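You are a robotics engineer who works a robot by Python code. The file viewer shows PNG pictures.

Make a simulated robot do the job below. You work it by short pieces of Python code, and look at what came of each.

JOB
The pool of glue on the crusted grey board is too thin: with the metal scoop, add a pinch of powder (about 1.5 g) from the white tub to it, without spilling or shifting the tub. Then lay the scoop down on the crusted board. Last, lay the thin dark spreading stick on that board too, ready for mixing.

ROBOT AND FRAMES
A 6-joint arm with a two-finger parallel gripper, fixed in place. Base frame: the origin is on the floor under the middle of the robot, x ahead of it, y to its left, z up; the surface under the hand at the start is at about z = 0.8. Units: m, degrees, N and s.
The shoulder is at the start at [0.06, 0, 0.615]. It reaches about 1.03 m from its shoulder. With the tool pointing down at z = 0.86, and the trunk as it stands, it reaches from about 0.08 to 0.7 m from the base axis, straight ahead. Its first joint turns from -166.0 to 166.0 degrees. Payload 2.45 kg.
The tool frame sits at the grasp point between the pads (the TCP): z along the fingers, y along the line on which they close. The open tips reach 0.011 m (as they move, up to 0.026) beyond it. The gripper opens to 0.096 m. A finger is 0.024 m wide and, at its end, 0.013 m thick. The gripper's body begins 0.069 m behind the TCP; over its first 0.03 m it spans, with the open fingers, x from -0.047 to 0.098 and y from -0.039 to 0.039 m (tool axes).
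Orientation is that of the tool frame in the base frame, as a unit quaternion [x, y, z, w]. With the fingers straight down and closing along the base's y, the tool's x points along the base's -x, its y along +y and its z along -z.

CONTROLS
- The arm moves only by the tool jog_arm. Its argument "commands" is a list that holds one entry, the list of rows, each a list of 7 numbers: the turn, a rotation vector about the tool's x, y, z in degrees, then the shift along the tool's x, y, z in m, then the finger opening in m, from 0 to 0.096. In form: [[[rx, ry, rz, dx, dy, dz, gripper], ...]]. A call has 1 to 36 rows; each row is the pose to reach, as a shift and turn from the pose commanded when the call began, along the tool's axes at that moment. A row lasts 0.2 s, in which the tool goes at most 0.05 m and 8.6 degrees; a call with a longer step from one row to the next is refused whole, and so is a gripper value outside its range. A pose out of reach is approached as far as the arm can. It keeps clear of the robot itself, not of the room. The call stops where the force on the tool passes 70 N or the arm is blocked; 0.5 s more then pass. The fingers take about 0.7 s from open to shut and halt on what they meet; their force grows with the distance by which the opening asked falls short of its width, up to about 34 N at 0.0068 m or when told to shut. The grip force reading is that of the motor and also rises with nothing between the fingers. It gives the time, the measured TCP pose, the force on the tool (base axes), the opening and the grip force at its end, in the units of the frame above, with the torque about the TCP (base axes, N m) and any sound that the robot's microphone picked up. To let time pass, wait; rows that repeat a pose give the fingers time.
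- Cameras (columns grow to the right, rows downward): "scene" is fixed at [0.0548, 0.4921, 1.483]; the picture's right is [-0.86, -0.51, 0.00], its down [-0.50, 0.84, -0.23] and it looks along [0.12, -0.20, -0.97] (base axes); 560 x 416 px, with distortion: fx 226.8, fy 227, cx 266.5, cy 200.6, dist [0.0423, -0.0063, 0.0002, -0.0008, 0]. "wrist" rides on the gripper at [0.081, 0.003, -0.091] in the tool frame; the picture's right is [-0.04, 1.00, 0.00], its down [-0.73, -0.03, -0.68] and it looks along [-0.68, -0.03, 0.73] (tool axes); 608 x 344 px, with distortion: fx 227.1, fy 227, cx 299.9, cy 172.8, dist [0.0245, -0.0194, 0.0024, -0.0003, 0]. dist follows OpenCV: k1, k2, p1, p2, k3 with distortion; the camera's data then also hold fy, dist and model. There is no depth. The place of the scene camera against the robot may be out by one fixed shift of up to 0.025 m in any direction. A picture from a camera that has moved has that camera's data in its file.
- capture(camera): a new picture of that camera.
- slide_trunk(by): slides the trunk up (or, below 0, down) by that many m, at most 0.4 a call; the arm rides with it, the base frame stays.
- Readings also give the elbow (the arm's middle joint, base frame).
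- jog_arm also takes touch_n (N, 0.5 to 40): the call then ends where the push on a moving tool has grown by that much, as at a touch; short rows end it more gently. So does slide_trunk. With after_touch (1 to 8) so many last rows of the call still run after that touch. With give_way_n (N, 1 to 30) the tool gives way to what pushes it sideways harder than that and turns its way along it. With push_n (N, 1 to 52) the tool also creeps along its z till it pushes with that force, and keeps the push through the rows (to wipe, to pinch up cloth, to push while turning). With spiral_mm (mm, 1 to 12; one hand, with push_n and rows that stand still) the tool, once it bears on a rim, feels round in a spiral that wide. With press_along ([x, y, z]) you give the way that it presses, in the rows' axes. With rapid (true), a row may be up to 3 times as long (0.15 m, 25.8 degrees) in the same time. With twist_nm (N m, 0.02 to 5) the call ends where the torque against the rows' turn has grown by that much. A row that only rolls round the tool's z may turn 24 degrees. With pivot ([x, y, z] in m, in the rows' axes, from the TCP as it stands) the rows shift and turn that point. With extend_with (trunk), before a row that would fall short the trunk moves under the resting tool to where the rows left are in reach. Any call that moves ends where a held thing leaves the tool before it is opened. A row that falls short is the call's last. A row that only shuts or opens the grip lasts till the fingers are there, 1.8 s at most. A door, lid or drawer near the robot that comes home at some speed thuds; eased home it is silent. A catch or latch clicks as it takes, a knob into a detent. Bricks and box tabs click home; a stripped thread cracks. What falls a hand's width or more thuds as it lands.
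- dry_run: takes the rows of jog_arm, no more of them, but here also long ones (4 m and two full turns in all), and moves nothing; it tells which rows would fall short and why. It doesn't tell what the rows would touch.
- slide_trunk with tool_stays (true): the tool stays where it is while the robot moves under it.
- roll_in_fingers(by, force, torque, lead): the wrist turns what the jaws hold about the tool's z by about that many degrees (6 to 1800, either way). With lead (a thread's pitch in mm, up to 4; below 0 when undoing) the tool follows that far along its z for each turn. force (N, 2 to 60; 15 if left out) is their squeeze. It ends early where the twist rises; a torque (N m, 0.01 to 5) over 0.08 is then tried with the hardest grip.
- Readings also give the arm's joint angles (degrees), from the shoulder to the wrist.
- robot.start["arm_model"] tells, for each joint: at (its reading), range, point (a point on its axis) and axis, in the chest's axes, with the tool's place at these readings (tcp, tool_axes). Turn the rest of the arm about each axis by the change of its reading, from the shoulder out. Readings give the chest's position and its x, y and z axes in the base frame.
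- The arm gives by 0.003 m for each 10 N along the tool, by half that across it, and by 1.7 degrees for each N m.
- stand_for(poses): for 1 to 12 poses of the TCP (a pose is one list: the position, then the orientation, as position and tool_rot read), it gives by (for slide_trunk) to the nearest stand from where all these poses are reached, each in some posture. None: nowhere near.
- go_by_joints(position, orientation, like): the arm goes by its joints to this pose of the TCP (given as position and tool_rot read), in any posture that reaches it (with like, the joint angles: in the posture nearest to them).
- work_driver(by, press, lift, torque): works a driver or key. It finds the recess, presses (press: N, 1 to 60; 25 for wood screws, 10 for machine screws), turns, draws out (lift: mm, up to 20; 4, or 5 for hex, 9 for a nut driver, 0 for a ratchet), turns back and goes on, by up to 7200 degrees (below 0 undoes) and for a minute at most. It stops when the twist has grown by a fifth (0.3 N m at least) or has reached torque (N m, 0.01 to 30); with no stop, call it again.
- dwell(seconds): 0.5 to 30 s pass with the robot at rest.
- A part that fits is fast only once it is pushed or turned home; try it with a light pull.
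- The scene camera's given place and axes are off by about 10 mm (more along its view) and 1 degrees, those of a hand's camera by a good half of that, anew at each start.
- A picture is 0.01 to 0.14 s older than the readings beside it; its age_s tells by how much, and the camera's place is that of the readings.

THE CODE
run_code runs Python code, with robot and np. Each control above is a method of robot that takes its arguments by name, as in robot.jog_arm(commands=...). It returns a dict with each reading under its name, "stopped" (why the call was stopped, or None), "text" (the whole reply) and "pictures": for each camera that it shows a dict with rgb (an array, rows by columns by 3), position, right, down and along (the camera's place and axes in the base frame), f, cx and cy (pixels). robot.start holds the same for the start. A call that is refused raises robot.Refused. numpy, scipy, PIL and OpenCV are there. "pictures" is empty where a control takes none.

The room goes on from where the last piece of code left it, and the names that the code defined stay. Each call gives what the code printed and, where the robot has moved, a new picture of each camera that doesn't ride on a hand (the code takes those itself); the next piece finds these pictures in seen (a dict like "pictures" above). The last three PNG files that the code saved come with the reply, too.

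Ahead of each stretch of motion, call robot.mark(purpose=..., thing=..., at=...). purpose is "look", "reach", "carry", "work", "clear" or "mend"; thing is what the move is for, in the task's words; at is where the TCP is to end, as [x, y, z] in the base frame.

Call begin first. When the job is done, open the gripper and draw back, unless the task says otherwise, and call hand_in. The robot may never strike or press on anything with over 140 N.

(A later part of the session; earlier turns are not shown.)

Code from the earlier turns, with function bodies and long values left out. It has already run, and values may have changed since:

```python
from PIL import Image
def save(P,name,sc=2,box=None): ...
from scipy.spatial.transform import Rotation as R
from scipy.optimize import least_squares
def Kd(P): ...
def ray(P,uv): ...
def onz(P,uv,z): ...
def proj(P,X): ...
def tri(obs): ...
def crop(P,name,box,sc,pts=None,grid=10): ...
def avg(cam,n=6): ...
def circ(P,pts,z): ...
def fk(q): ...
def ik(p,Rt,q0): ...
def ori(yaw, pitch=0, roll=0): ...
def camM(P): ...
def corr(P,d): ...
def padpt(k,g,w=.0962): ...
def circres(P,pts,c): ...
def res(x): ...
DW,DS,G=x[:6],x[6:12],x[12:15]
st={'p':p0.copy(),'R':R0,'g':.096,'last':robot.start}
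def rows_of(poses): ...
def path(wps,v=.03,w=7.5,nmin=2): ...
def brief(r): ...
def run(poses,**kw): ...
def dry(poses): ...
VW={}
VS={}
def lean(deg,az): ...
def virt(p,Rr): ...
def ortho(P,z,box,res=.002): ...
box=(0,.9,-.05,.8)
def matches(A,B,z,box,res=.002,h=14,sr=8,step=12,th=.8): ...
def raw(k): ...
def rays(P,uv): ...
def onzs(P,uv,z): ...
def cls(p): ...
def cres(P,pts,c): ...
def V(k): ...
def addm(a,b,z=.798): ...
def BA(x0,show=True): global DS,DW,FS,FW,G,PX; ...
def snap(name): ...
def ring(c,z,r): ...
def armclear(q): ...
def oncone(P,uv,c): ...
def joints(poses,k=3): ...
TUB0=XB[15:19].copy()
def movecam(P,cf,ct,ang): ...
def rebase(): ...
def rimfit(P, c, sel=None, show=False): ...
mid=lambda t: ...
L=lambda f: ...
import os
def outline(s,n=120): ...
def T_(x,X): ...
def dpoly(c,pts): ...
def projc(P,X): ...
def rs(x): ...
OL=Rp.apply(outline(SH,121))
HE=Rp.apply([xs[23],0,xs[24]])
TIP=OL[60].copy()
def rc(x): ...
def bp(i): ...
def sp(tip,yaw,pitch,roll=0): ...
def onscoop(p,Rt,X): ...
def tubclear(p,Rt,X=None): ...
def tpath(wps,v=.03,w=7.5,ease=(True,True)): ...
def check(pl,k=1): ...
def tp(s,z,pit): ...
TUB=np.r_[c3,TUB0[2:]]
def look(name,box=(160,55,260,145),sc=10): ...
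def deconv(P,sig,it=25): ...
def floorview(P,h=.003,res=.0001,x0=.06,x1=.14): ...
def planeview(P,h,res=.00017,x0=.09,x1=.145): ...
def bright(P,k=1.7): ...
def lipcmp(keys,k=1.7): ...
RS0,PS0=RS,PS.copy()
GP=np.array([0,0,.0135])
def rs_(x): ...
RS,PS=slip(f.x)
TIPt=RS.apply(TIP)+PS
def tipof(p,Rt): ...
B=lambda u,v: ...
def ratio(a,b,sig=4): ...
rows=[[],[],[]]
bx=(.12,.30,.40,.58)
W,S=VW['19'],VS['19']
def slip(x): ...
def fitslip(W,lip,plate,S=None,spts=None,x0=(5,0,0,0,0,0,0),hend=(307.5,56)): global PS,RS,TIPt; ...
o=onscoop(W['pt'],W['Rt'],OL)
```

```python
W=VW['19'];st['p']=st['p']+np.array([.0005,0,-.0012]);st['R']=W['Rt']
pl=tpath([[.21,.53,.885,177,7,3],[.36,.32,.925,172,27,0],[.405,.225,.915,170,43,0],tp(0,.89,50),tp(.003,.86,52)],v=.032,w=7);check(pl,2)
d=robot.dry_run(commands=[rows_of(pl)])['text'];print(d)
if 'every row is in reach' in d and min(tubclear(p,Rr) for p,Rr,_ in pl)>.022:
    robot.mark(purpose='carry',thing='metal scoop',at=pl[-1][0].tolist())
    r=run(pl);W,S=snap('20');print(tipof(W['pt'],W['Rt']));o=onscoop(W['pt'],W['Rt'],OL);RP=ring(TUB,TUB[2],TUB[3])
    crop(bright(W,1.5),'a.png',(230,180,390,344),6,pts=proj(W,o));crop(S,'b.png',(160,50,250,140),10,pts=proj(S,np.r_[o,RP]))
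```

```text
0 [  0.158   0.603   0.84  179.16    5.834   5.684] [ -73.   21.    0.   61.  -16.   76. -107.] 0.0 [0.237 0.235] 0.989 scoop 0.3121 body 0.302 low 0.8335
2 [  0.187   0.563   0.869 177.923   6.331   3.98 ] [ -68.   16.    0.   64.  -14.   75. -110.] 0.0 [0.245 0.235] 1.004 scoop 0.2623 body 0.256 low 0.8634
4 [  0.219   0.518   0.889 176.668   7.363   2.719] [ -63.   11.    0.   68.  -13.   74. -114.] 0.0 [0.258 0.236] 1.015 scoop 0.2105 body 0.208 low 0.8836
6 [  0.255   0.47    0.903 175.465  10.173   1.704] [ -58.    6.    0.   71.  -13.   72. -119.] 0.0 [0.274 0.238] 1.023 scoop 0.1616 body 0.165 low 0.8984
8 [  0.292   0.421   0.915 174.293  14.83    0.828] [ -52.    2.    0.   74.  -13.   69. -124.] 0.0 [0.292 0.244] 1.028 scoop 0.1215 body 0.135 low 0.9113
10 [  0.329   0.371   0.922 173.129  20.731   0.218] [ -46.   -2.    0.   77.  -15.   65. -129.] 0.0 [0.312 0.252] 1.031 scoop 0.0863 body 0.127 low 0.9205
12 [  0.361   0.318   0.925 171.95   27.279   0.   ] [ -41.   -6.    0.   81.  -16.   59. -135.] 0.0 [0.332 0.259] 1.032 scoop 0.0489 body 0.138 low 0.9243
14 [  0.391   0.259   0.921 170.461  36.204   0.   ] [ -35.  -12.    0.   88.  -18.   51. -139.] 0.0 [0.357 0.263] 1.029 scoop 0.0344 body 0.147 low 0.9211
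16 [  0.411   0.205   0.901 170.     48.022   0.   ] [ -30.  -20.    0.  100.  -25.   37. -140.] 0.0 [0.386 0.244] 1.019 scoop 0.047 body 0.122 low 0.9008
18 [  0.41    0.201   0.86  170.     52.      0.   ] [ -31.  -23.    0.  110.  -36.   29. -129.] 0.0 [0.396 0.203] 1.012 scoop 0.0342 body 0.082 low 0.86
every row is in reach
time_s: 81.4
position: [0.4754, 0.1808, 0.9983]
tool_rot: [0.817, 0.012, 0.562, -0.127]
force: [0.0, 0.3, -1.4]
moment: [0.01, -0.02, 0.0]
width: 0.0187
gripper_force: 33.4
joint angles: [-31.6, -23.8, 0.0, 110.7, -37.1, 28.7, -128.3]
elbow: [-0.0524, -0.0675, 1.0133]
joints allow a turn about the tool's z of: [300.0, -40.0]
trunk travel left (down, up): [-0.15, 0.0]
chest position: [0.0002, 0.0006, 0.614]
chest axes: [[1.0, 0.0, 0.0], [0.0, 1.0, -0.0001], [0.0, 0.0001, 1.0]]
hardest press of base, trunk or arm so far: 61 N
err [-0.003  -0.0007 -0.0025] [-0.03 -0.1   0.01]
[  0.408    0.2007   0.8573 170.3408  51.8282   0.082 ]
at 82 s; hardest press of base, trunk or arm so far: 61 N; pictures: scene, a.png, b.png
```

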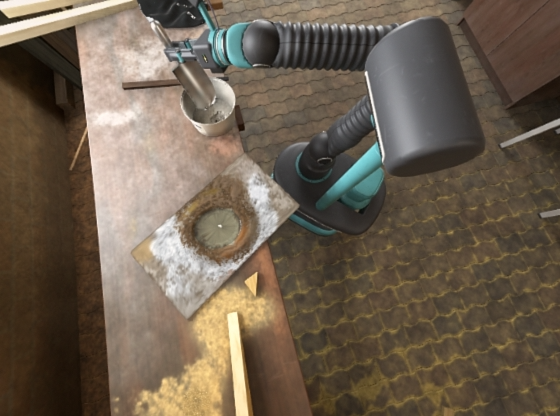

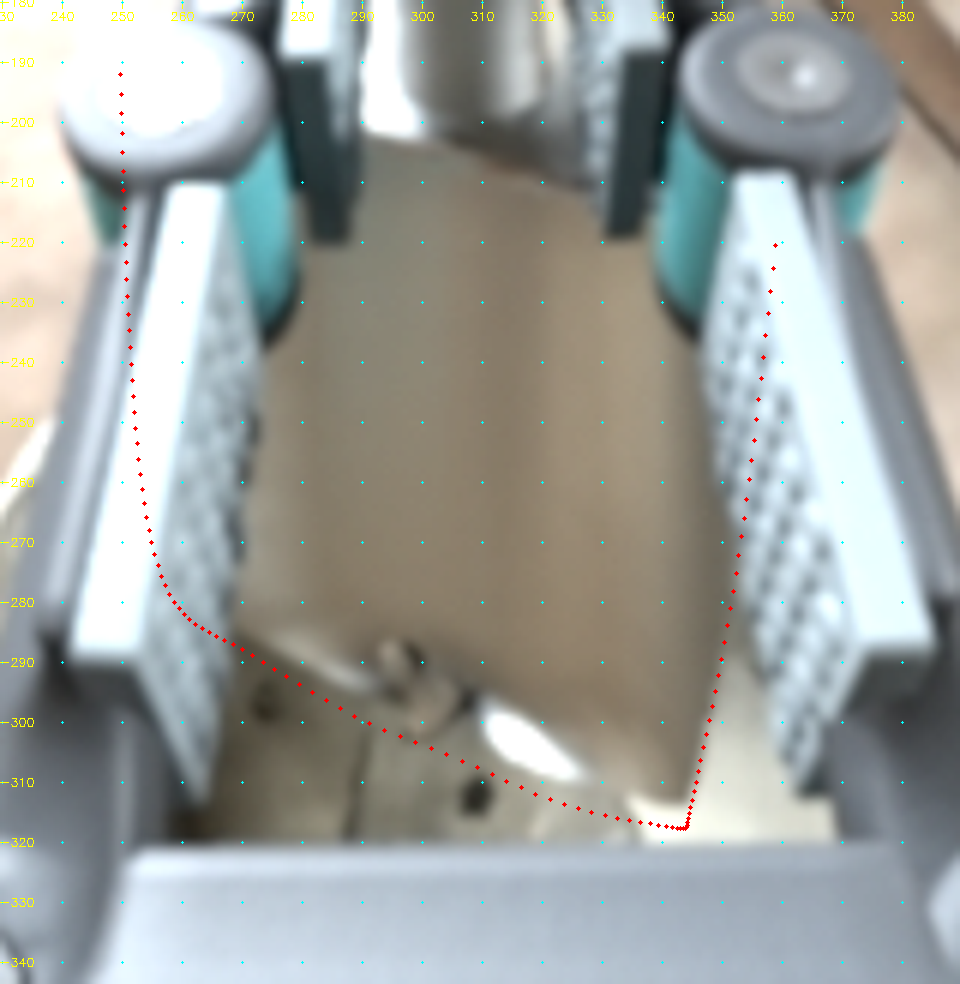

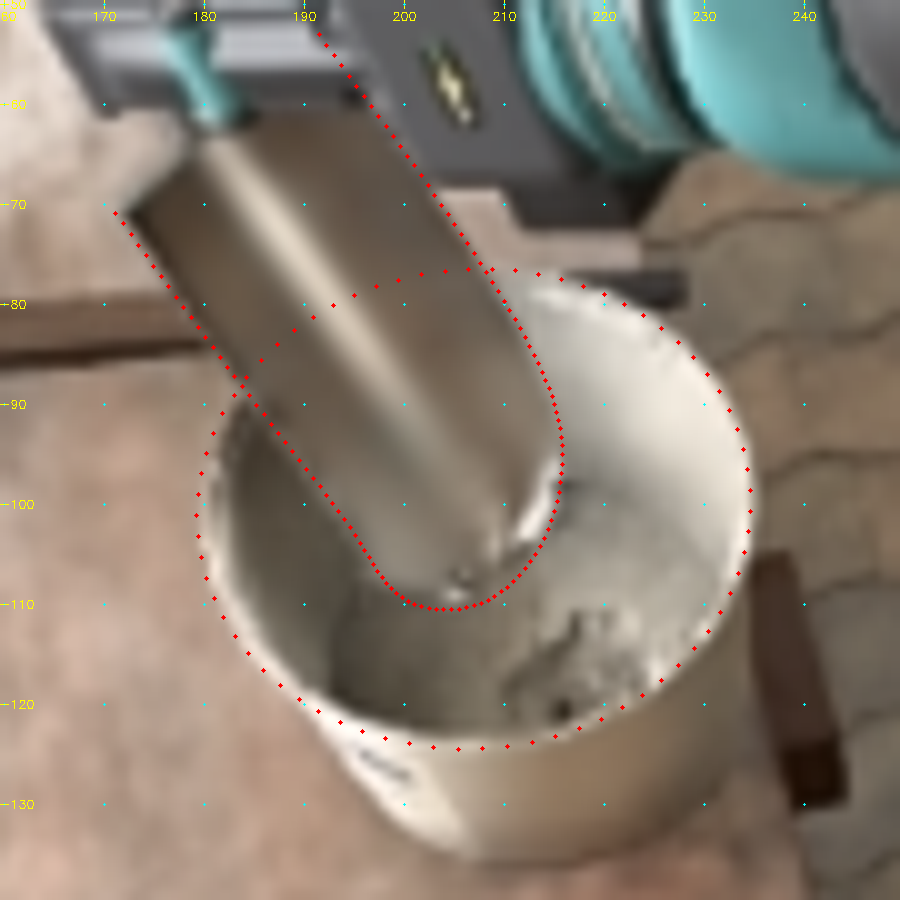

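```python
W,S=VW['20'],VS['20']
fitslip(W,[(269,284.5),(280,290.5),(291,296),(313,305.5),(326,310.5),(340,313.5),(351,287)],[(293,202.5),(325,210)],S,[(171.5,71),(185,89.5),(196,106),(204,110.3),(212.5,105),(215.8,96),(211,81)])
st['p']=st['p']+np.array([-.0028,-.0007,-.0022])
pl=tpath([tp(.006,.823,53.5),tp(.014,.8077,52),tp(.028,.8072,47),tp(.044,.8075,42.5)],v=.009,w=4);check(pl,2)
robot.mark(purpose='work',thing='powder in the white tub',at=pl[-1][0].tolist())
r=run(pl);print(tipof(np.array(r['position']),R.from_quat(r['tool_rot'])))
Wd=robot.capture(camera='wrist')['pictures']['wrist'];crop(bright(Wd,1.6),'c.png',(220,190,400,344),5,grid=0)
pl=tpath([tp(.049,.814,39),tp(.052,.826,34.5),tp(.054,.84,29.5),tp(.055,.86,21.5),tp(.054,.88,13),tp(.045,.915,0),tp(.042,.935,-7)],v=.012,w=4.5);check(pl,3)
if not r['stopped']:
    robot.mark(purpose='work',thing='powder in the white tub',at=pl[-1][0].tolist())
    r=run(pl);W,S=look('21')
```

```text
[ 6.5821 -0.      0.0008  5.05   -1.0148  0.4148 -0.0993] [-0.1  0.3  0.5 -0.  -0.1 -0.3 -1.4  0.4  1.2 -1.4 -0.7 -0.2  0.1 -0.9  0.3  0.1 -0.7 -0.5 -0.   0.8  1.  -1.   0.3 -0.1]
tip [  0.4108   0.2016   0.8557 169.6289  52.9901  -1.1849]
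0 [  0.41    0.201   0.852 169.413  53.263  -1.042] [ -32.  -24.    0.  111.  -38.   29. -127.] 0.0 [0.398 0.198] 1.011 scoop 0.031 body 0.076 low 0.8523
2 [  0.409   0.201   0.836 169.852  53.476  -0.262] [ -33.  -24.    0.  114.  -42.   28. -123.] 0.0 [0.398 0.184] 1.01 scoop 0.0226 body 0.06 low 0.8362
4 [  0.406   0.201   0.82  170.     53.449   0.   ] [ -33.  -25.    0.  116.  -46.   27. -119.] 0.0 [0.4   0.171] 1.009 scoop 0.015 body 0.045 low 0.8201
6 [  0.398   0.203   0.808 170.     51.549   0.   ] [ -33.  -25.    0.  118.  -45.   27. -119.] 0.0 [0.4   0.164] 1.008 scoop 0.0109 body 0.032 low 0.8076
8 [  0.381   0.206   0.807 170.     45.536   0.   ] [ -32.  -24.    0.  116.  -32.   31. -128.] 0.0 [0.398 0.171] 1.01 scoop 0.0106 body 0.03 low 0.8072
10 [  0.37    0.208   0.808 170.     42.5     0.   ] [ -32.  -24.    0.  115.  -28.   33. -132.] 0.0 [0.398 0.175] 1.011 scoop 0.0138 body 0.029 low 0.8075
time_s: 84.1
position: [0.4604, 0.1858, 0.9361]
tool_rot: [0.864, -0.008, 0.485, -0.134]
force: [1.1, 0.9, -0.4]
moment: [-0.05, 0.0, 0.02]
width: 0.0187
gripper_force: 33.9
joint angles: [-32.2, -23.7, 0.0, 114.8, -28.5, 32.8, -130.8]
elbow: [-0.0493, -0.0704, 1.0127]
joints allow a turn about the tool's z of: [300.0, -40.0]
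trunk travel left (down, up): [-0.15, 0.0]
chest position: [0.0002, 0.0006, 0.614]
chest axes: [[1.0, 0.0, 0.0], [0.0, 1.0, -0.0001], [0.0, 0.0001, 1.0]]
hardest press of base, trunk or arm so far: 61 N
err [0.0002 0.0009 0.0012] [ 0.04 -0.18 -0.13]
[  0.3702   0.2091   0.8084 169.8044  42.6729  -0.0993]
0 [  0.366   0.208   0.811 170.     40.524   0.   ] [ -31.  -23.    0.  113.  -24.   35. -135.] 0.0 [0.396 0.179] 1.012 scoop 0.0127 body 0.032 low 0.8109
3 [  0.36    0.21    0.843 170.     28.344   0.   ] [ -25.  -18.    0.  103.   -6.   47. -148.] 0.0 [0.378 0.209] 1.023 scoop 0.0112 body 0.056 low 0.8425
6 [  0.359   0.21    0.875 170.     15.197   0.   ] [ -20.  -10.    0.   92.    5.   62. -154.] 0.0 [0.35  0.229] 1.031 scoop 0.0128 body 0.073 low 0.8716
9 [  0.367   0.208   0.908 170.      2.522   0.   ] [ -15.   -2.    0.   81.   12.   76. -155.] 0.0 [0.312 0.232] 1.031 scoop 0.0178 body 0.089 low 0.9009
12 [  0.372   0.208   0.935 170.     -7.      0.   ] [ -13.    4.    0.   73.   17.   87. -154.] 0.0 [0.282 0.226] 1.026 scoop 0.0247 body 0.101 low 0.9109
time_s: 88.1
position: [0.5259, 0.1739, 0.9495]
tool_rot: [0.975, -0.097, 0.084, -0.184]
force: [0.4, 0.3, -1.7]
moment: [-0.04, -0.07, 0.01]
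width: 0.0187
gripper_force: 34.4
joint angles: [-12.9, 3.8, 0.0, 73.3, 16.8, 86.6, -154.2]
elbow: [0.1288, 0.015, 1.0252]
joints allow a turn about the tool's z of: [320.0, -10.0]
trunk travel left (down, up): [-0.15, 0.0]
chest position: [0.0002, 0.0006, 0.614]
chest axes: [[1.0, 0.0, -0.0001], [0.0, 1.0, -0.0002], [0.0001, 0.0002, 1.0]]
hardest press of base, trunk or arm so far: 61 N
err [0.0005 0.0005 0.0027] [ 0.22 -0.25 -0.03]
tip [  0.3719   0.2062   0.9362 170.1654  -6.9318  -0.2226]
at 88 s; hardest press of base, trunk or arm so far: 61 N; pictures: scene, c.png, a.png, b.png
```

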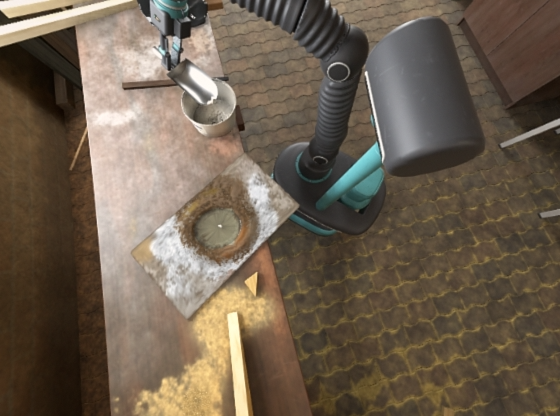

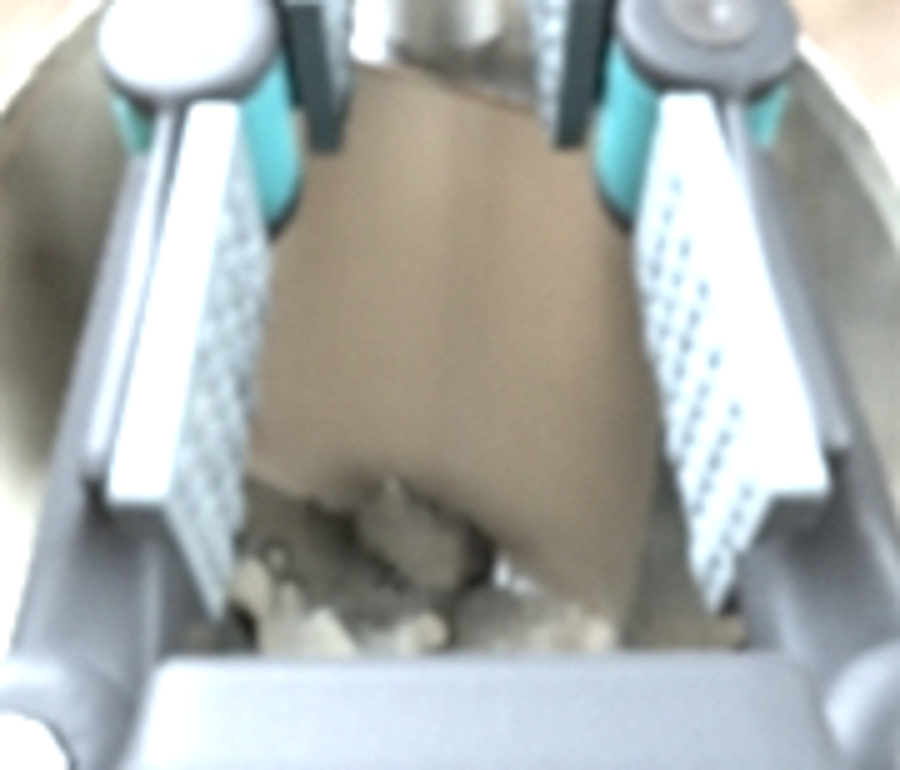

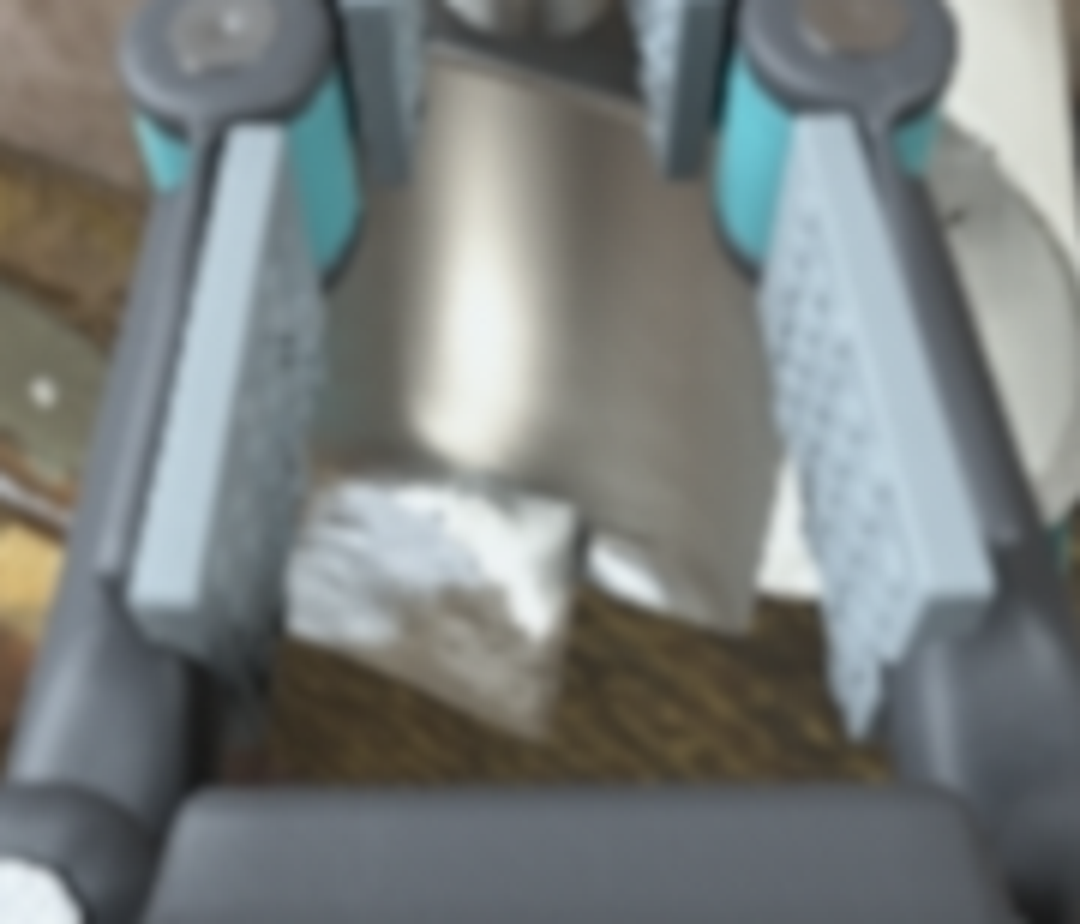

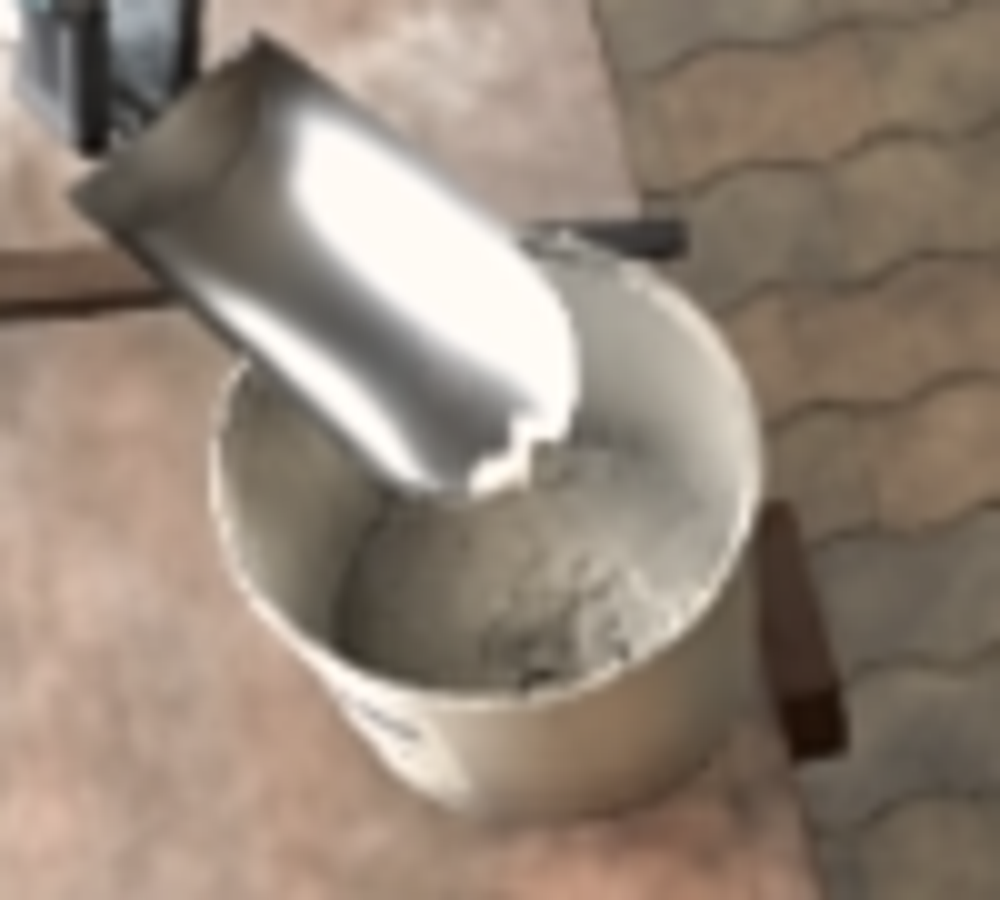

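```python
W,S=VW['21'],VS['21']
crop(W,'a.png',(0,0,608,344),3,grid=50)
Wdc=corr(Wd,DW);crop(Wdc,'b.png',(150,130,470,344),4,grid=0,pts=proj(Wdc,ring(TUB,TUB[2],TUB[3])))
fitslip(W,[(273,268),(317,285),(331,291.5),(342,295),(349,268)],[(293,198),(325,206.5)],S,[(166.7,74),(182,88.5),(198,103),(205,104.3),(216.5,97.5),(217.3,90),(210,77.5),(186,58)],x0=(11,0,0,5,0,0,0))
o=onscoop(W['pt'],W['Rt'],OL)
pts=[(180.5,102),(182.3,110.5),(188,119),(198,124.3),(208,125.5),(219,123.4),(229,116.5),(235.8,101),(234,91.5),(229,84.5),(221,79.7)]
c4=least_squares(lambda c:cres(S,pts,np.r_[c,TUB0[2:]]),TUB[:2]).x;print(c4,c4-TUB0[:2])
crop(S,'c.png',(160,50,250,140),11,pts=proj(S,np.r_[o,ring(TUB0,TUB0[2],TUB0[3])]))
```

```text
[13.36    0.0005  0.0013  4.5448 -1.169  -0.2217  0.0583] [-0.1  1.4 -0.5 -1.2 -0.4  0.9  1.3 -1.5 -0.7  0.2 -0.6 -0.4  0.5  0.  -0.4 -0.4  0.4  0.5  1.3  0.9 -1.2 -0.1  0. ]
tip [  0.3747   0.2128   0.9182 167.7895  -0.5884  -0.9036]
[0.408  0.2011] [0.0012 0.0009]
at 88 s; hardest press of base, trunk or arm so far: 61 N; pictures: a.png, b.png, c.png
```

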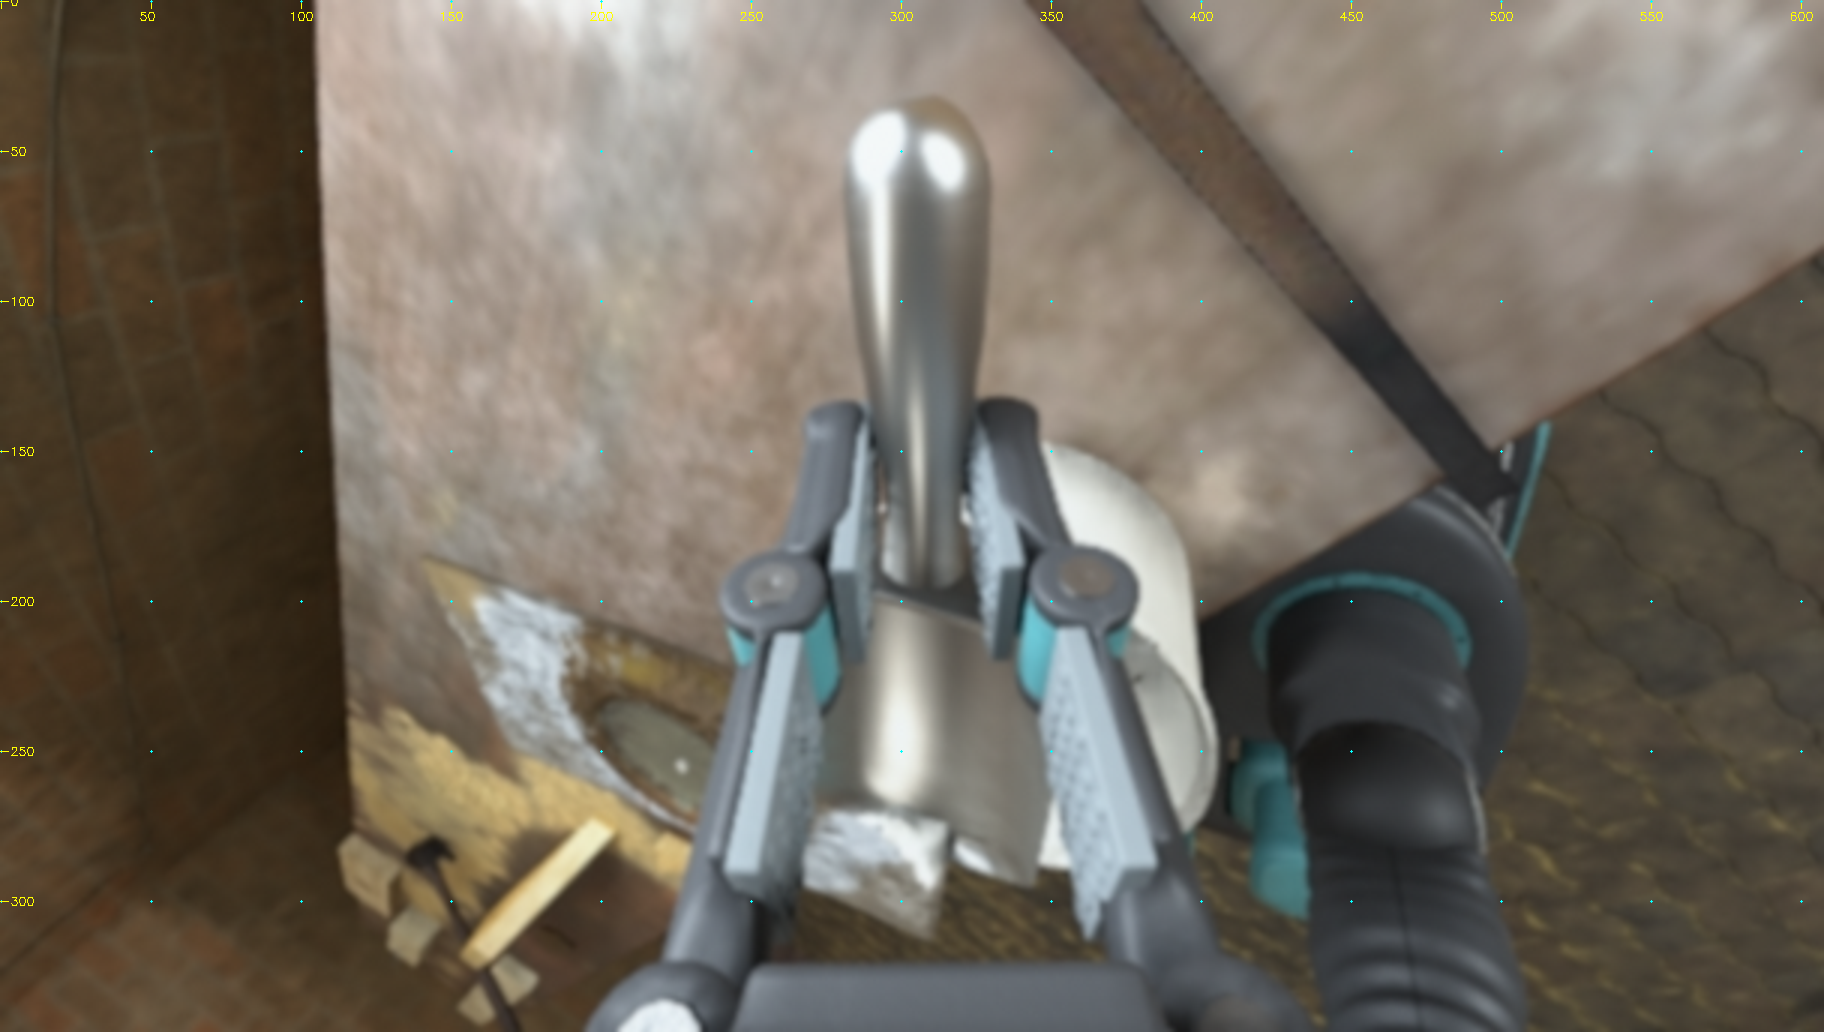

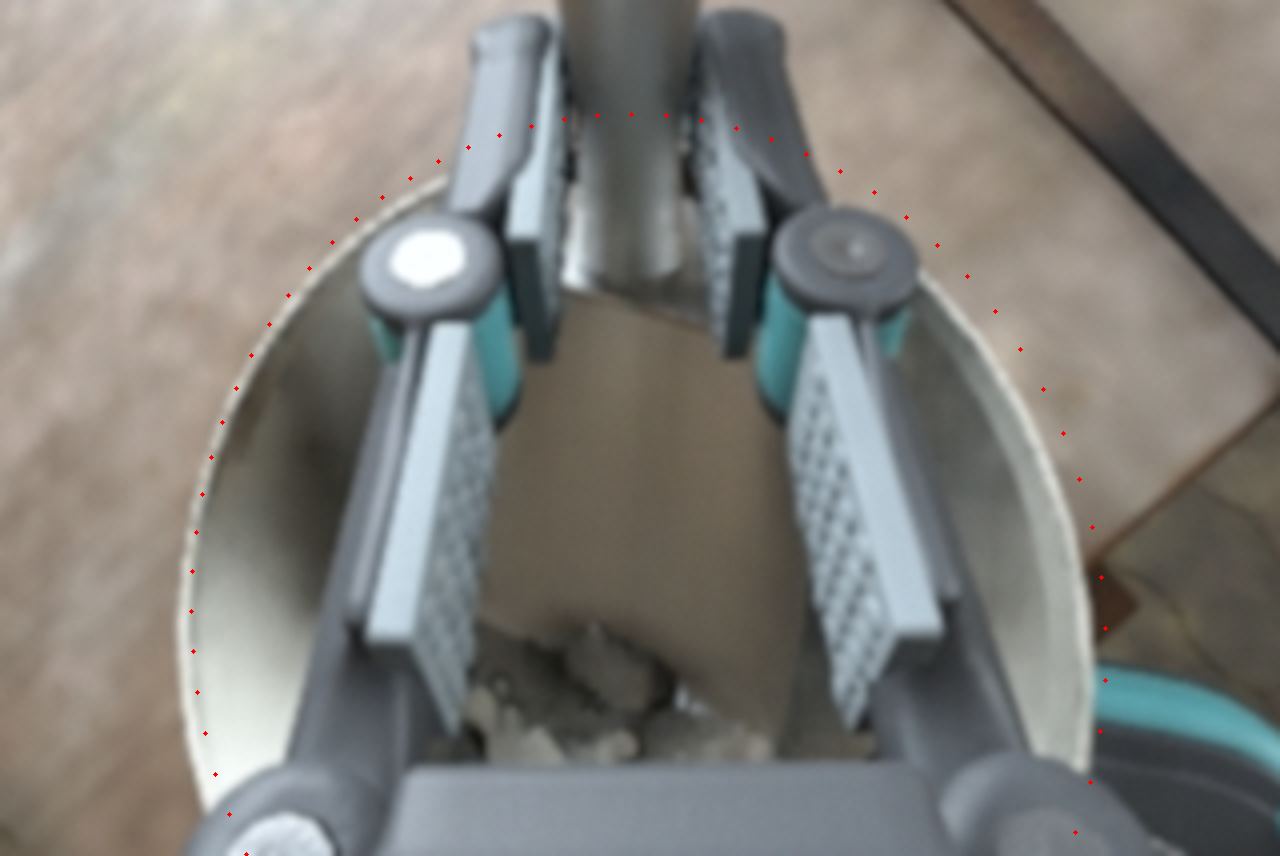

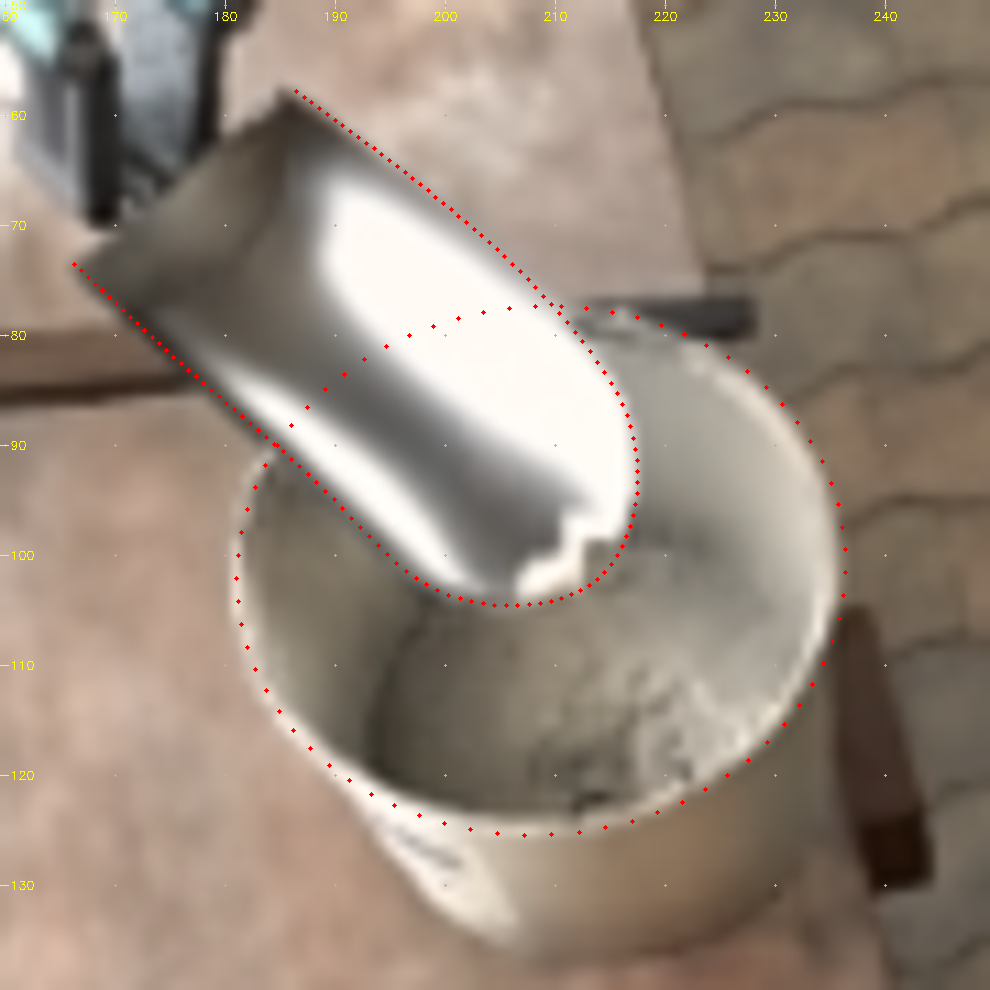

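```python
TUB=np.r_[c4,TUB0[2:]];rim=TUB.copy()
Sa=dict(S,rgb=avg('scene',16)['rgb']);Wa=dict(W,rgb=avg('wrist',16)['rgb'])
ref=dict(rgb=(VS['11']['rgb'].astype(float)+VS['12']['rgb'])/2)
crop(dict(rgb=np.dstack([(ratio(Sa,ref)*1200+128).clip(0,255).astype(np.uint8)]*3)),'a.png',(90,90,340,350),4,grid=0)
g=deconv(Wa,1.0,15);g['rgb']=((g['rgb']/255.)**2*255*1.15).clip(0,255).astype(np.uint8)
crop(g,'b.png',(265,255,350,305),14,grid=10)
crop(Sa,'t1.png',(195,90,235,130),18,grid=0);crop(Sa,'t2.png',(200,206,240,246),18,grid=0)
Image.fromarray(np.hstack([L('t1.png'),L('t2.png')])).save('c.png');os.remove('t1.png');os.remove('t2.png')
for f in 'abc': Image.open(f+'.png').copy().save(f+'.png')
print((Sa['rgb'].astype(int).mean(2)-ref['rgb'].mean(2))[221:232,214:227].round(0))
```

```text
[[ -0.  -0.  -1.  -1.  -0.  -1.  -1.  -0.  -1.  -2.  -0.  -1.  -0.]
 [ -1.  -1.  -1.  -0.  -2.  -2.  -3.  -2.  -2.  -3.  -1.  -2.  -2.]
 [ -1.  -1.  -1.  -3.  -5.  -6.  -3.  -6.  -4.  -4.  -4.  -4.  -3.]
 [ -1.  -1.  -3.  -5.   6.  16.  30.  -1.  -9.  -7.  -7.  -7.  -5.]
 [ -0.  -1.  -4.   7.  83. 115. 111.  39. -15. -17. -12.  -9.  -7.]
 [ -1.  -1.  -4.  -1.  42.  75. 101.  56. -10. -19. -15. -11.  -8.]
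 [ -0.  -1.  -2.  -5.  -4.   6.  36.  22. -16. -18. -15. -12.  -9.]
 [ -1.  -1.  -1.  -3.  -5.  -6.  -3.  -6. -17. -16. -14. -12. -10.]
 [  0.  -0.  -0.  -2.  -3.  -4.  -4.  -6. -11. -12. -11. -11.  -8.]
 [ -1.  -1.   0.  -1.  -2.  -4.  -4.  -4.  -5.  -6.  -6.  -7.  -6.]
 [  0.   0.  -0.  -1.  -2.  -3.  -4.  -4.  -4.  -4.  -4.  -4.  -4.]]
at 88 s; hardest press of base, trunk or arm so far: 61 N; pictures: a.png, b.png, c.png
```

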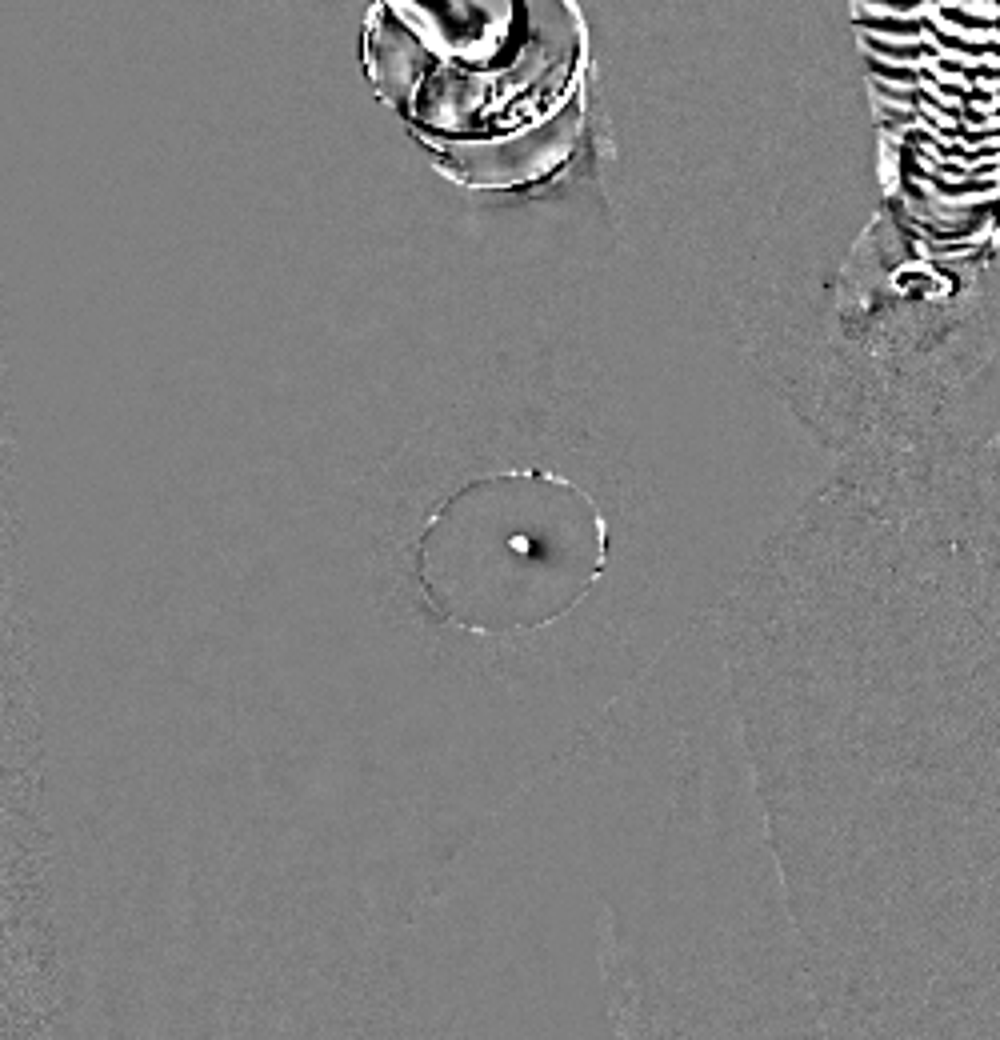

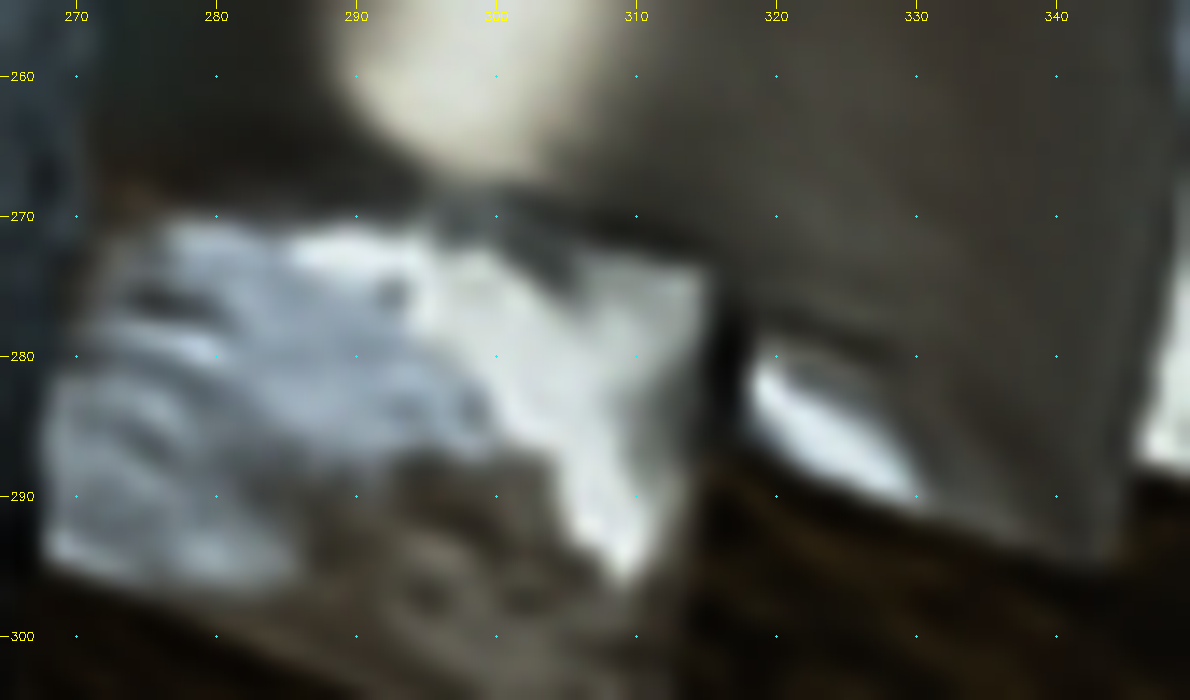

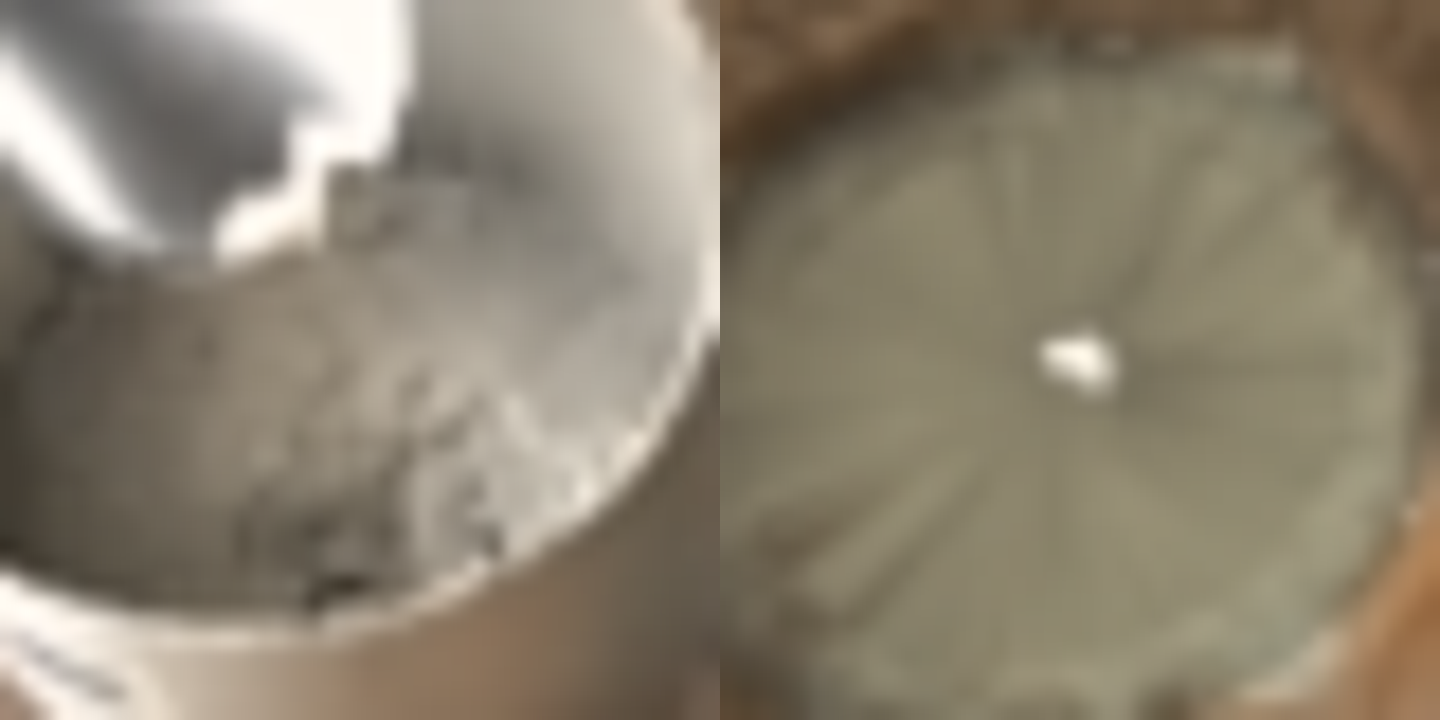

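```python
st['p']=st['p']+np.array([.0003,.0007,.0015])
HD=166;hd=np.array([np.cos(np.radians(HD)),np.sin(np.radians(HD))])
pl=tpath([tp(.04,.885,16),tp(.03,.85,34),tp(.02,.824,46)],v=.016,w=6);check(pl,2)
robot.mark(purpose='work',thing='powder in the white tub',at=pl[-1][0].tolist())
r=run(pl);W,S=snap('22');print(tipof(W['pt'],W['Rt']));o=onscoop(W['pt'],W['Rt'],OL)
mk=np.array([[*(TUB[:2]+s*hd+l*np.array([-hd[1],hd[0]])),.815] for s in (.03,.04,.05) for l in (-.02,0,.02)])
crop(bright(deconv(W,1,8),1.7),'a.png',(250,240,380,330),10,pts=proj(W,np.r_[o[::3],mk]));crop(S,'b.png',(160,50,250,140),10,pts=proj(S,np.r_[o[::3],ring(TUB,TUB[2],TUB[3])]))
```

```text
0 [  0.373   0.214   0.913 167.252   2.061  -0.516] [ -14.    2.    0.   75.   15.   84. -154.] 0.0 [0.287 0.229] 1.028 scoop 0.0215 body 0.102 low 0.9057
2 [  0.369   0.211   0.89  166.052  13.526  -0.022] [ -17.   -5.    0.   83.    8.   73. -153.] 0.0 [0.322 0.241] 1.032 scoop 0.0207 body 0.096 low 0.8864
4 [  0.373   0.209   0.866 166.     25.654   0.   ] [ -22.  -12.    0.   92.   -1.   61. -150.] 0.0 [0.351 0.239] 1.03 scoop 0.0198 body 0.087 low 0.8656
6 [  0.382   0.208   0.842 166.     37.803   0.   ] [ -27.  -18.    0.  101.  -13.   49. -143.] 0.0 [0.374 0.222] 1.023 scoop 0.0169 body 0.073 low 0.842
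8 [  0.389   0.206   0.824 166.     46.      0.   ] [ -32.  -21.    0.  108.  -26.   41. -134.] 0.0 [0.386 0.201] 1.016 scoop 0.0141 body 0.059 low 0.824
time_s: 90.6
position: [0.4696, 0.1776, 0.9573]
tool_rot: [0.878, -0.028, 0.465, -0.11]
force: [-0.4, 0.5, -1.5]
moment: [0.0, -0.07, 0.02]
width: 0.0187
gripper_force: 33.9
joint angles: [-31.7, -21.3, 0.0, 108.1, -26.1, 40.8, -133.2]
elbow: [-0.0361, -0.0592, 1.0164]
joints allow a turn about the tool's z of: [300.0, -40.0]
trunk travel left (down, up): [-0.15, 0.0]
chest position: [0.0002, 0.0006, 0.614]
chest axes: [[1.0, 0.0, 0.0], [0.0, 1.0, -0.0001], [0.0, 0.0001, 1.0]]
hardest press of base, trunk or arm so far: 61 N
err [-0.0002 -0.0009 -0.0009] [ 0.12 -0.37 -0.19]
[  0.389    0.2059   0.8236 165.998   46.1225   0.006 ]
at 91 s; hardest press of base, trunk or arm so far: 61 N; pictures: scene, a.png, b.png
```

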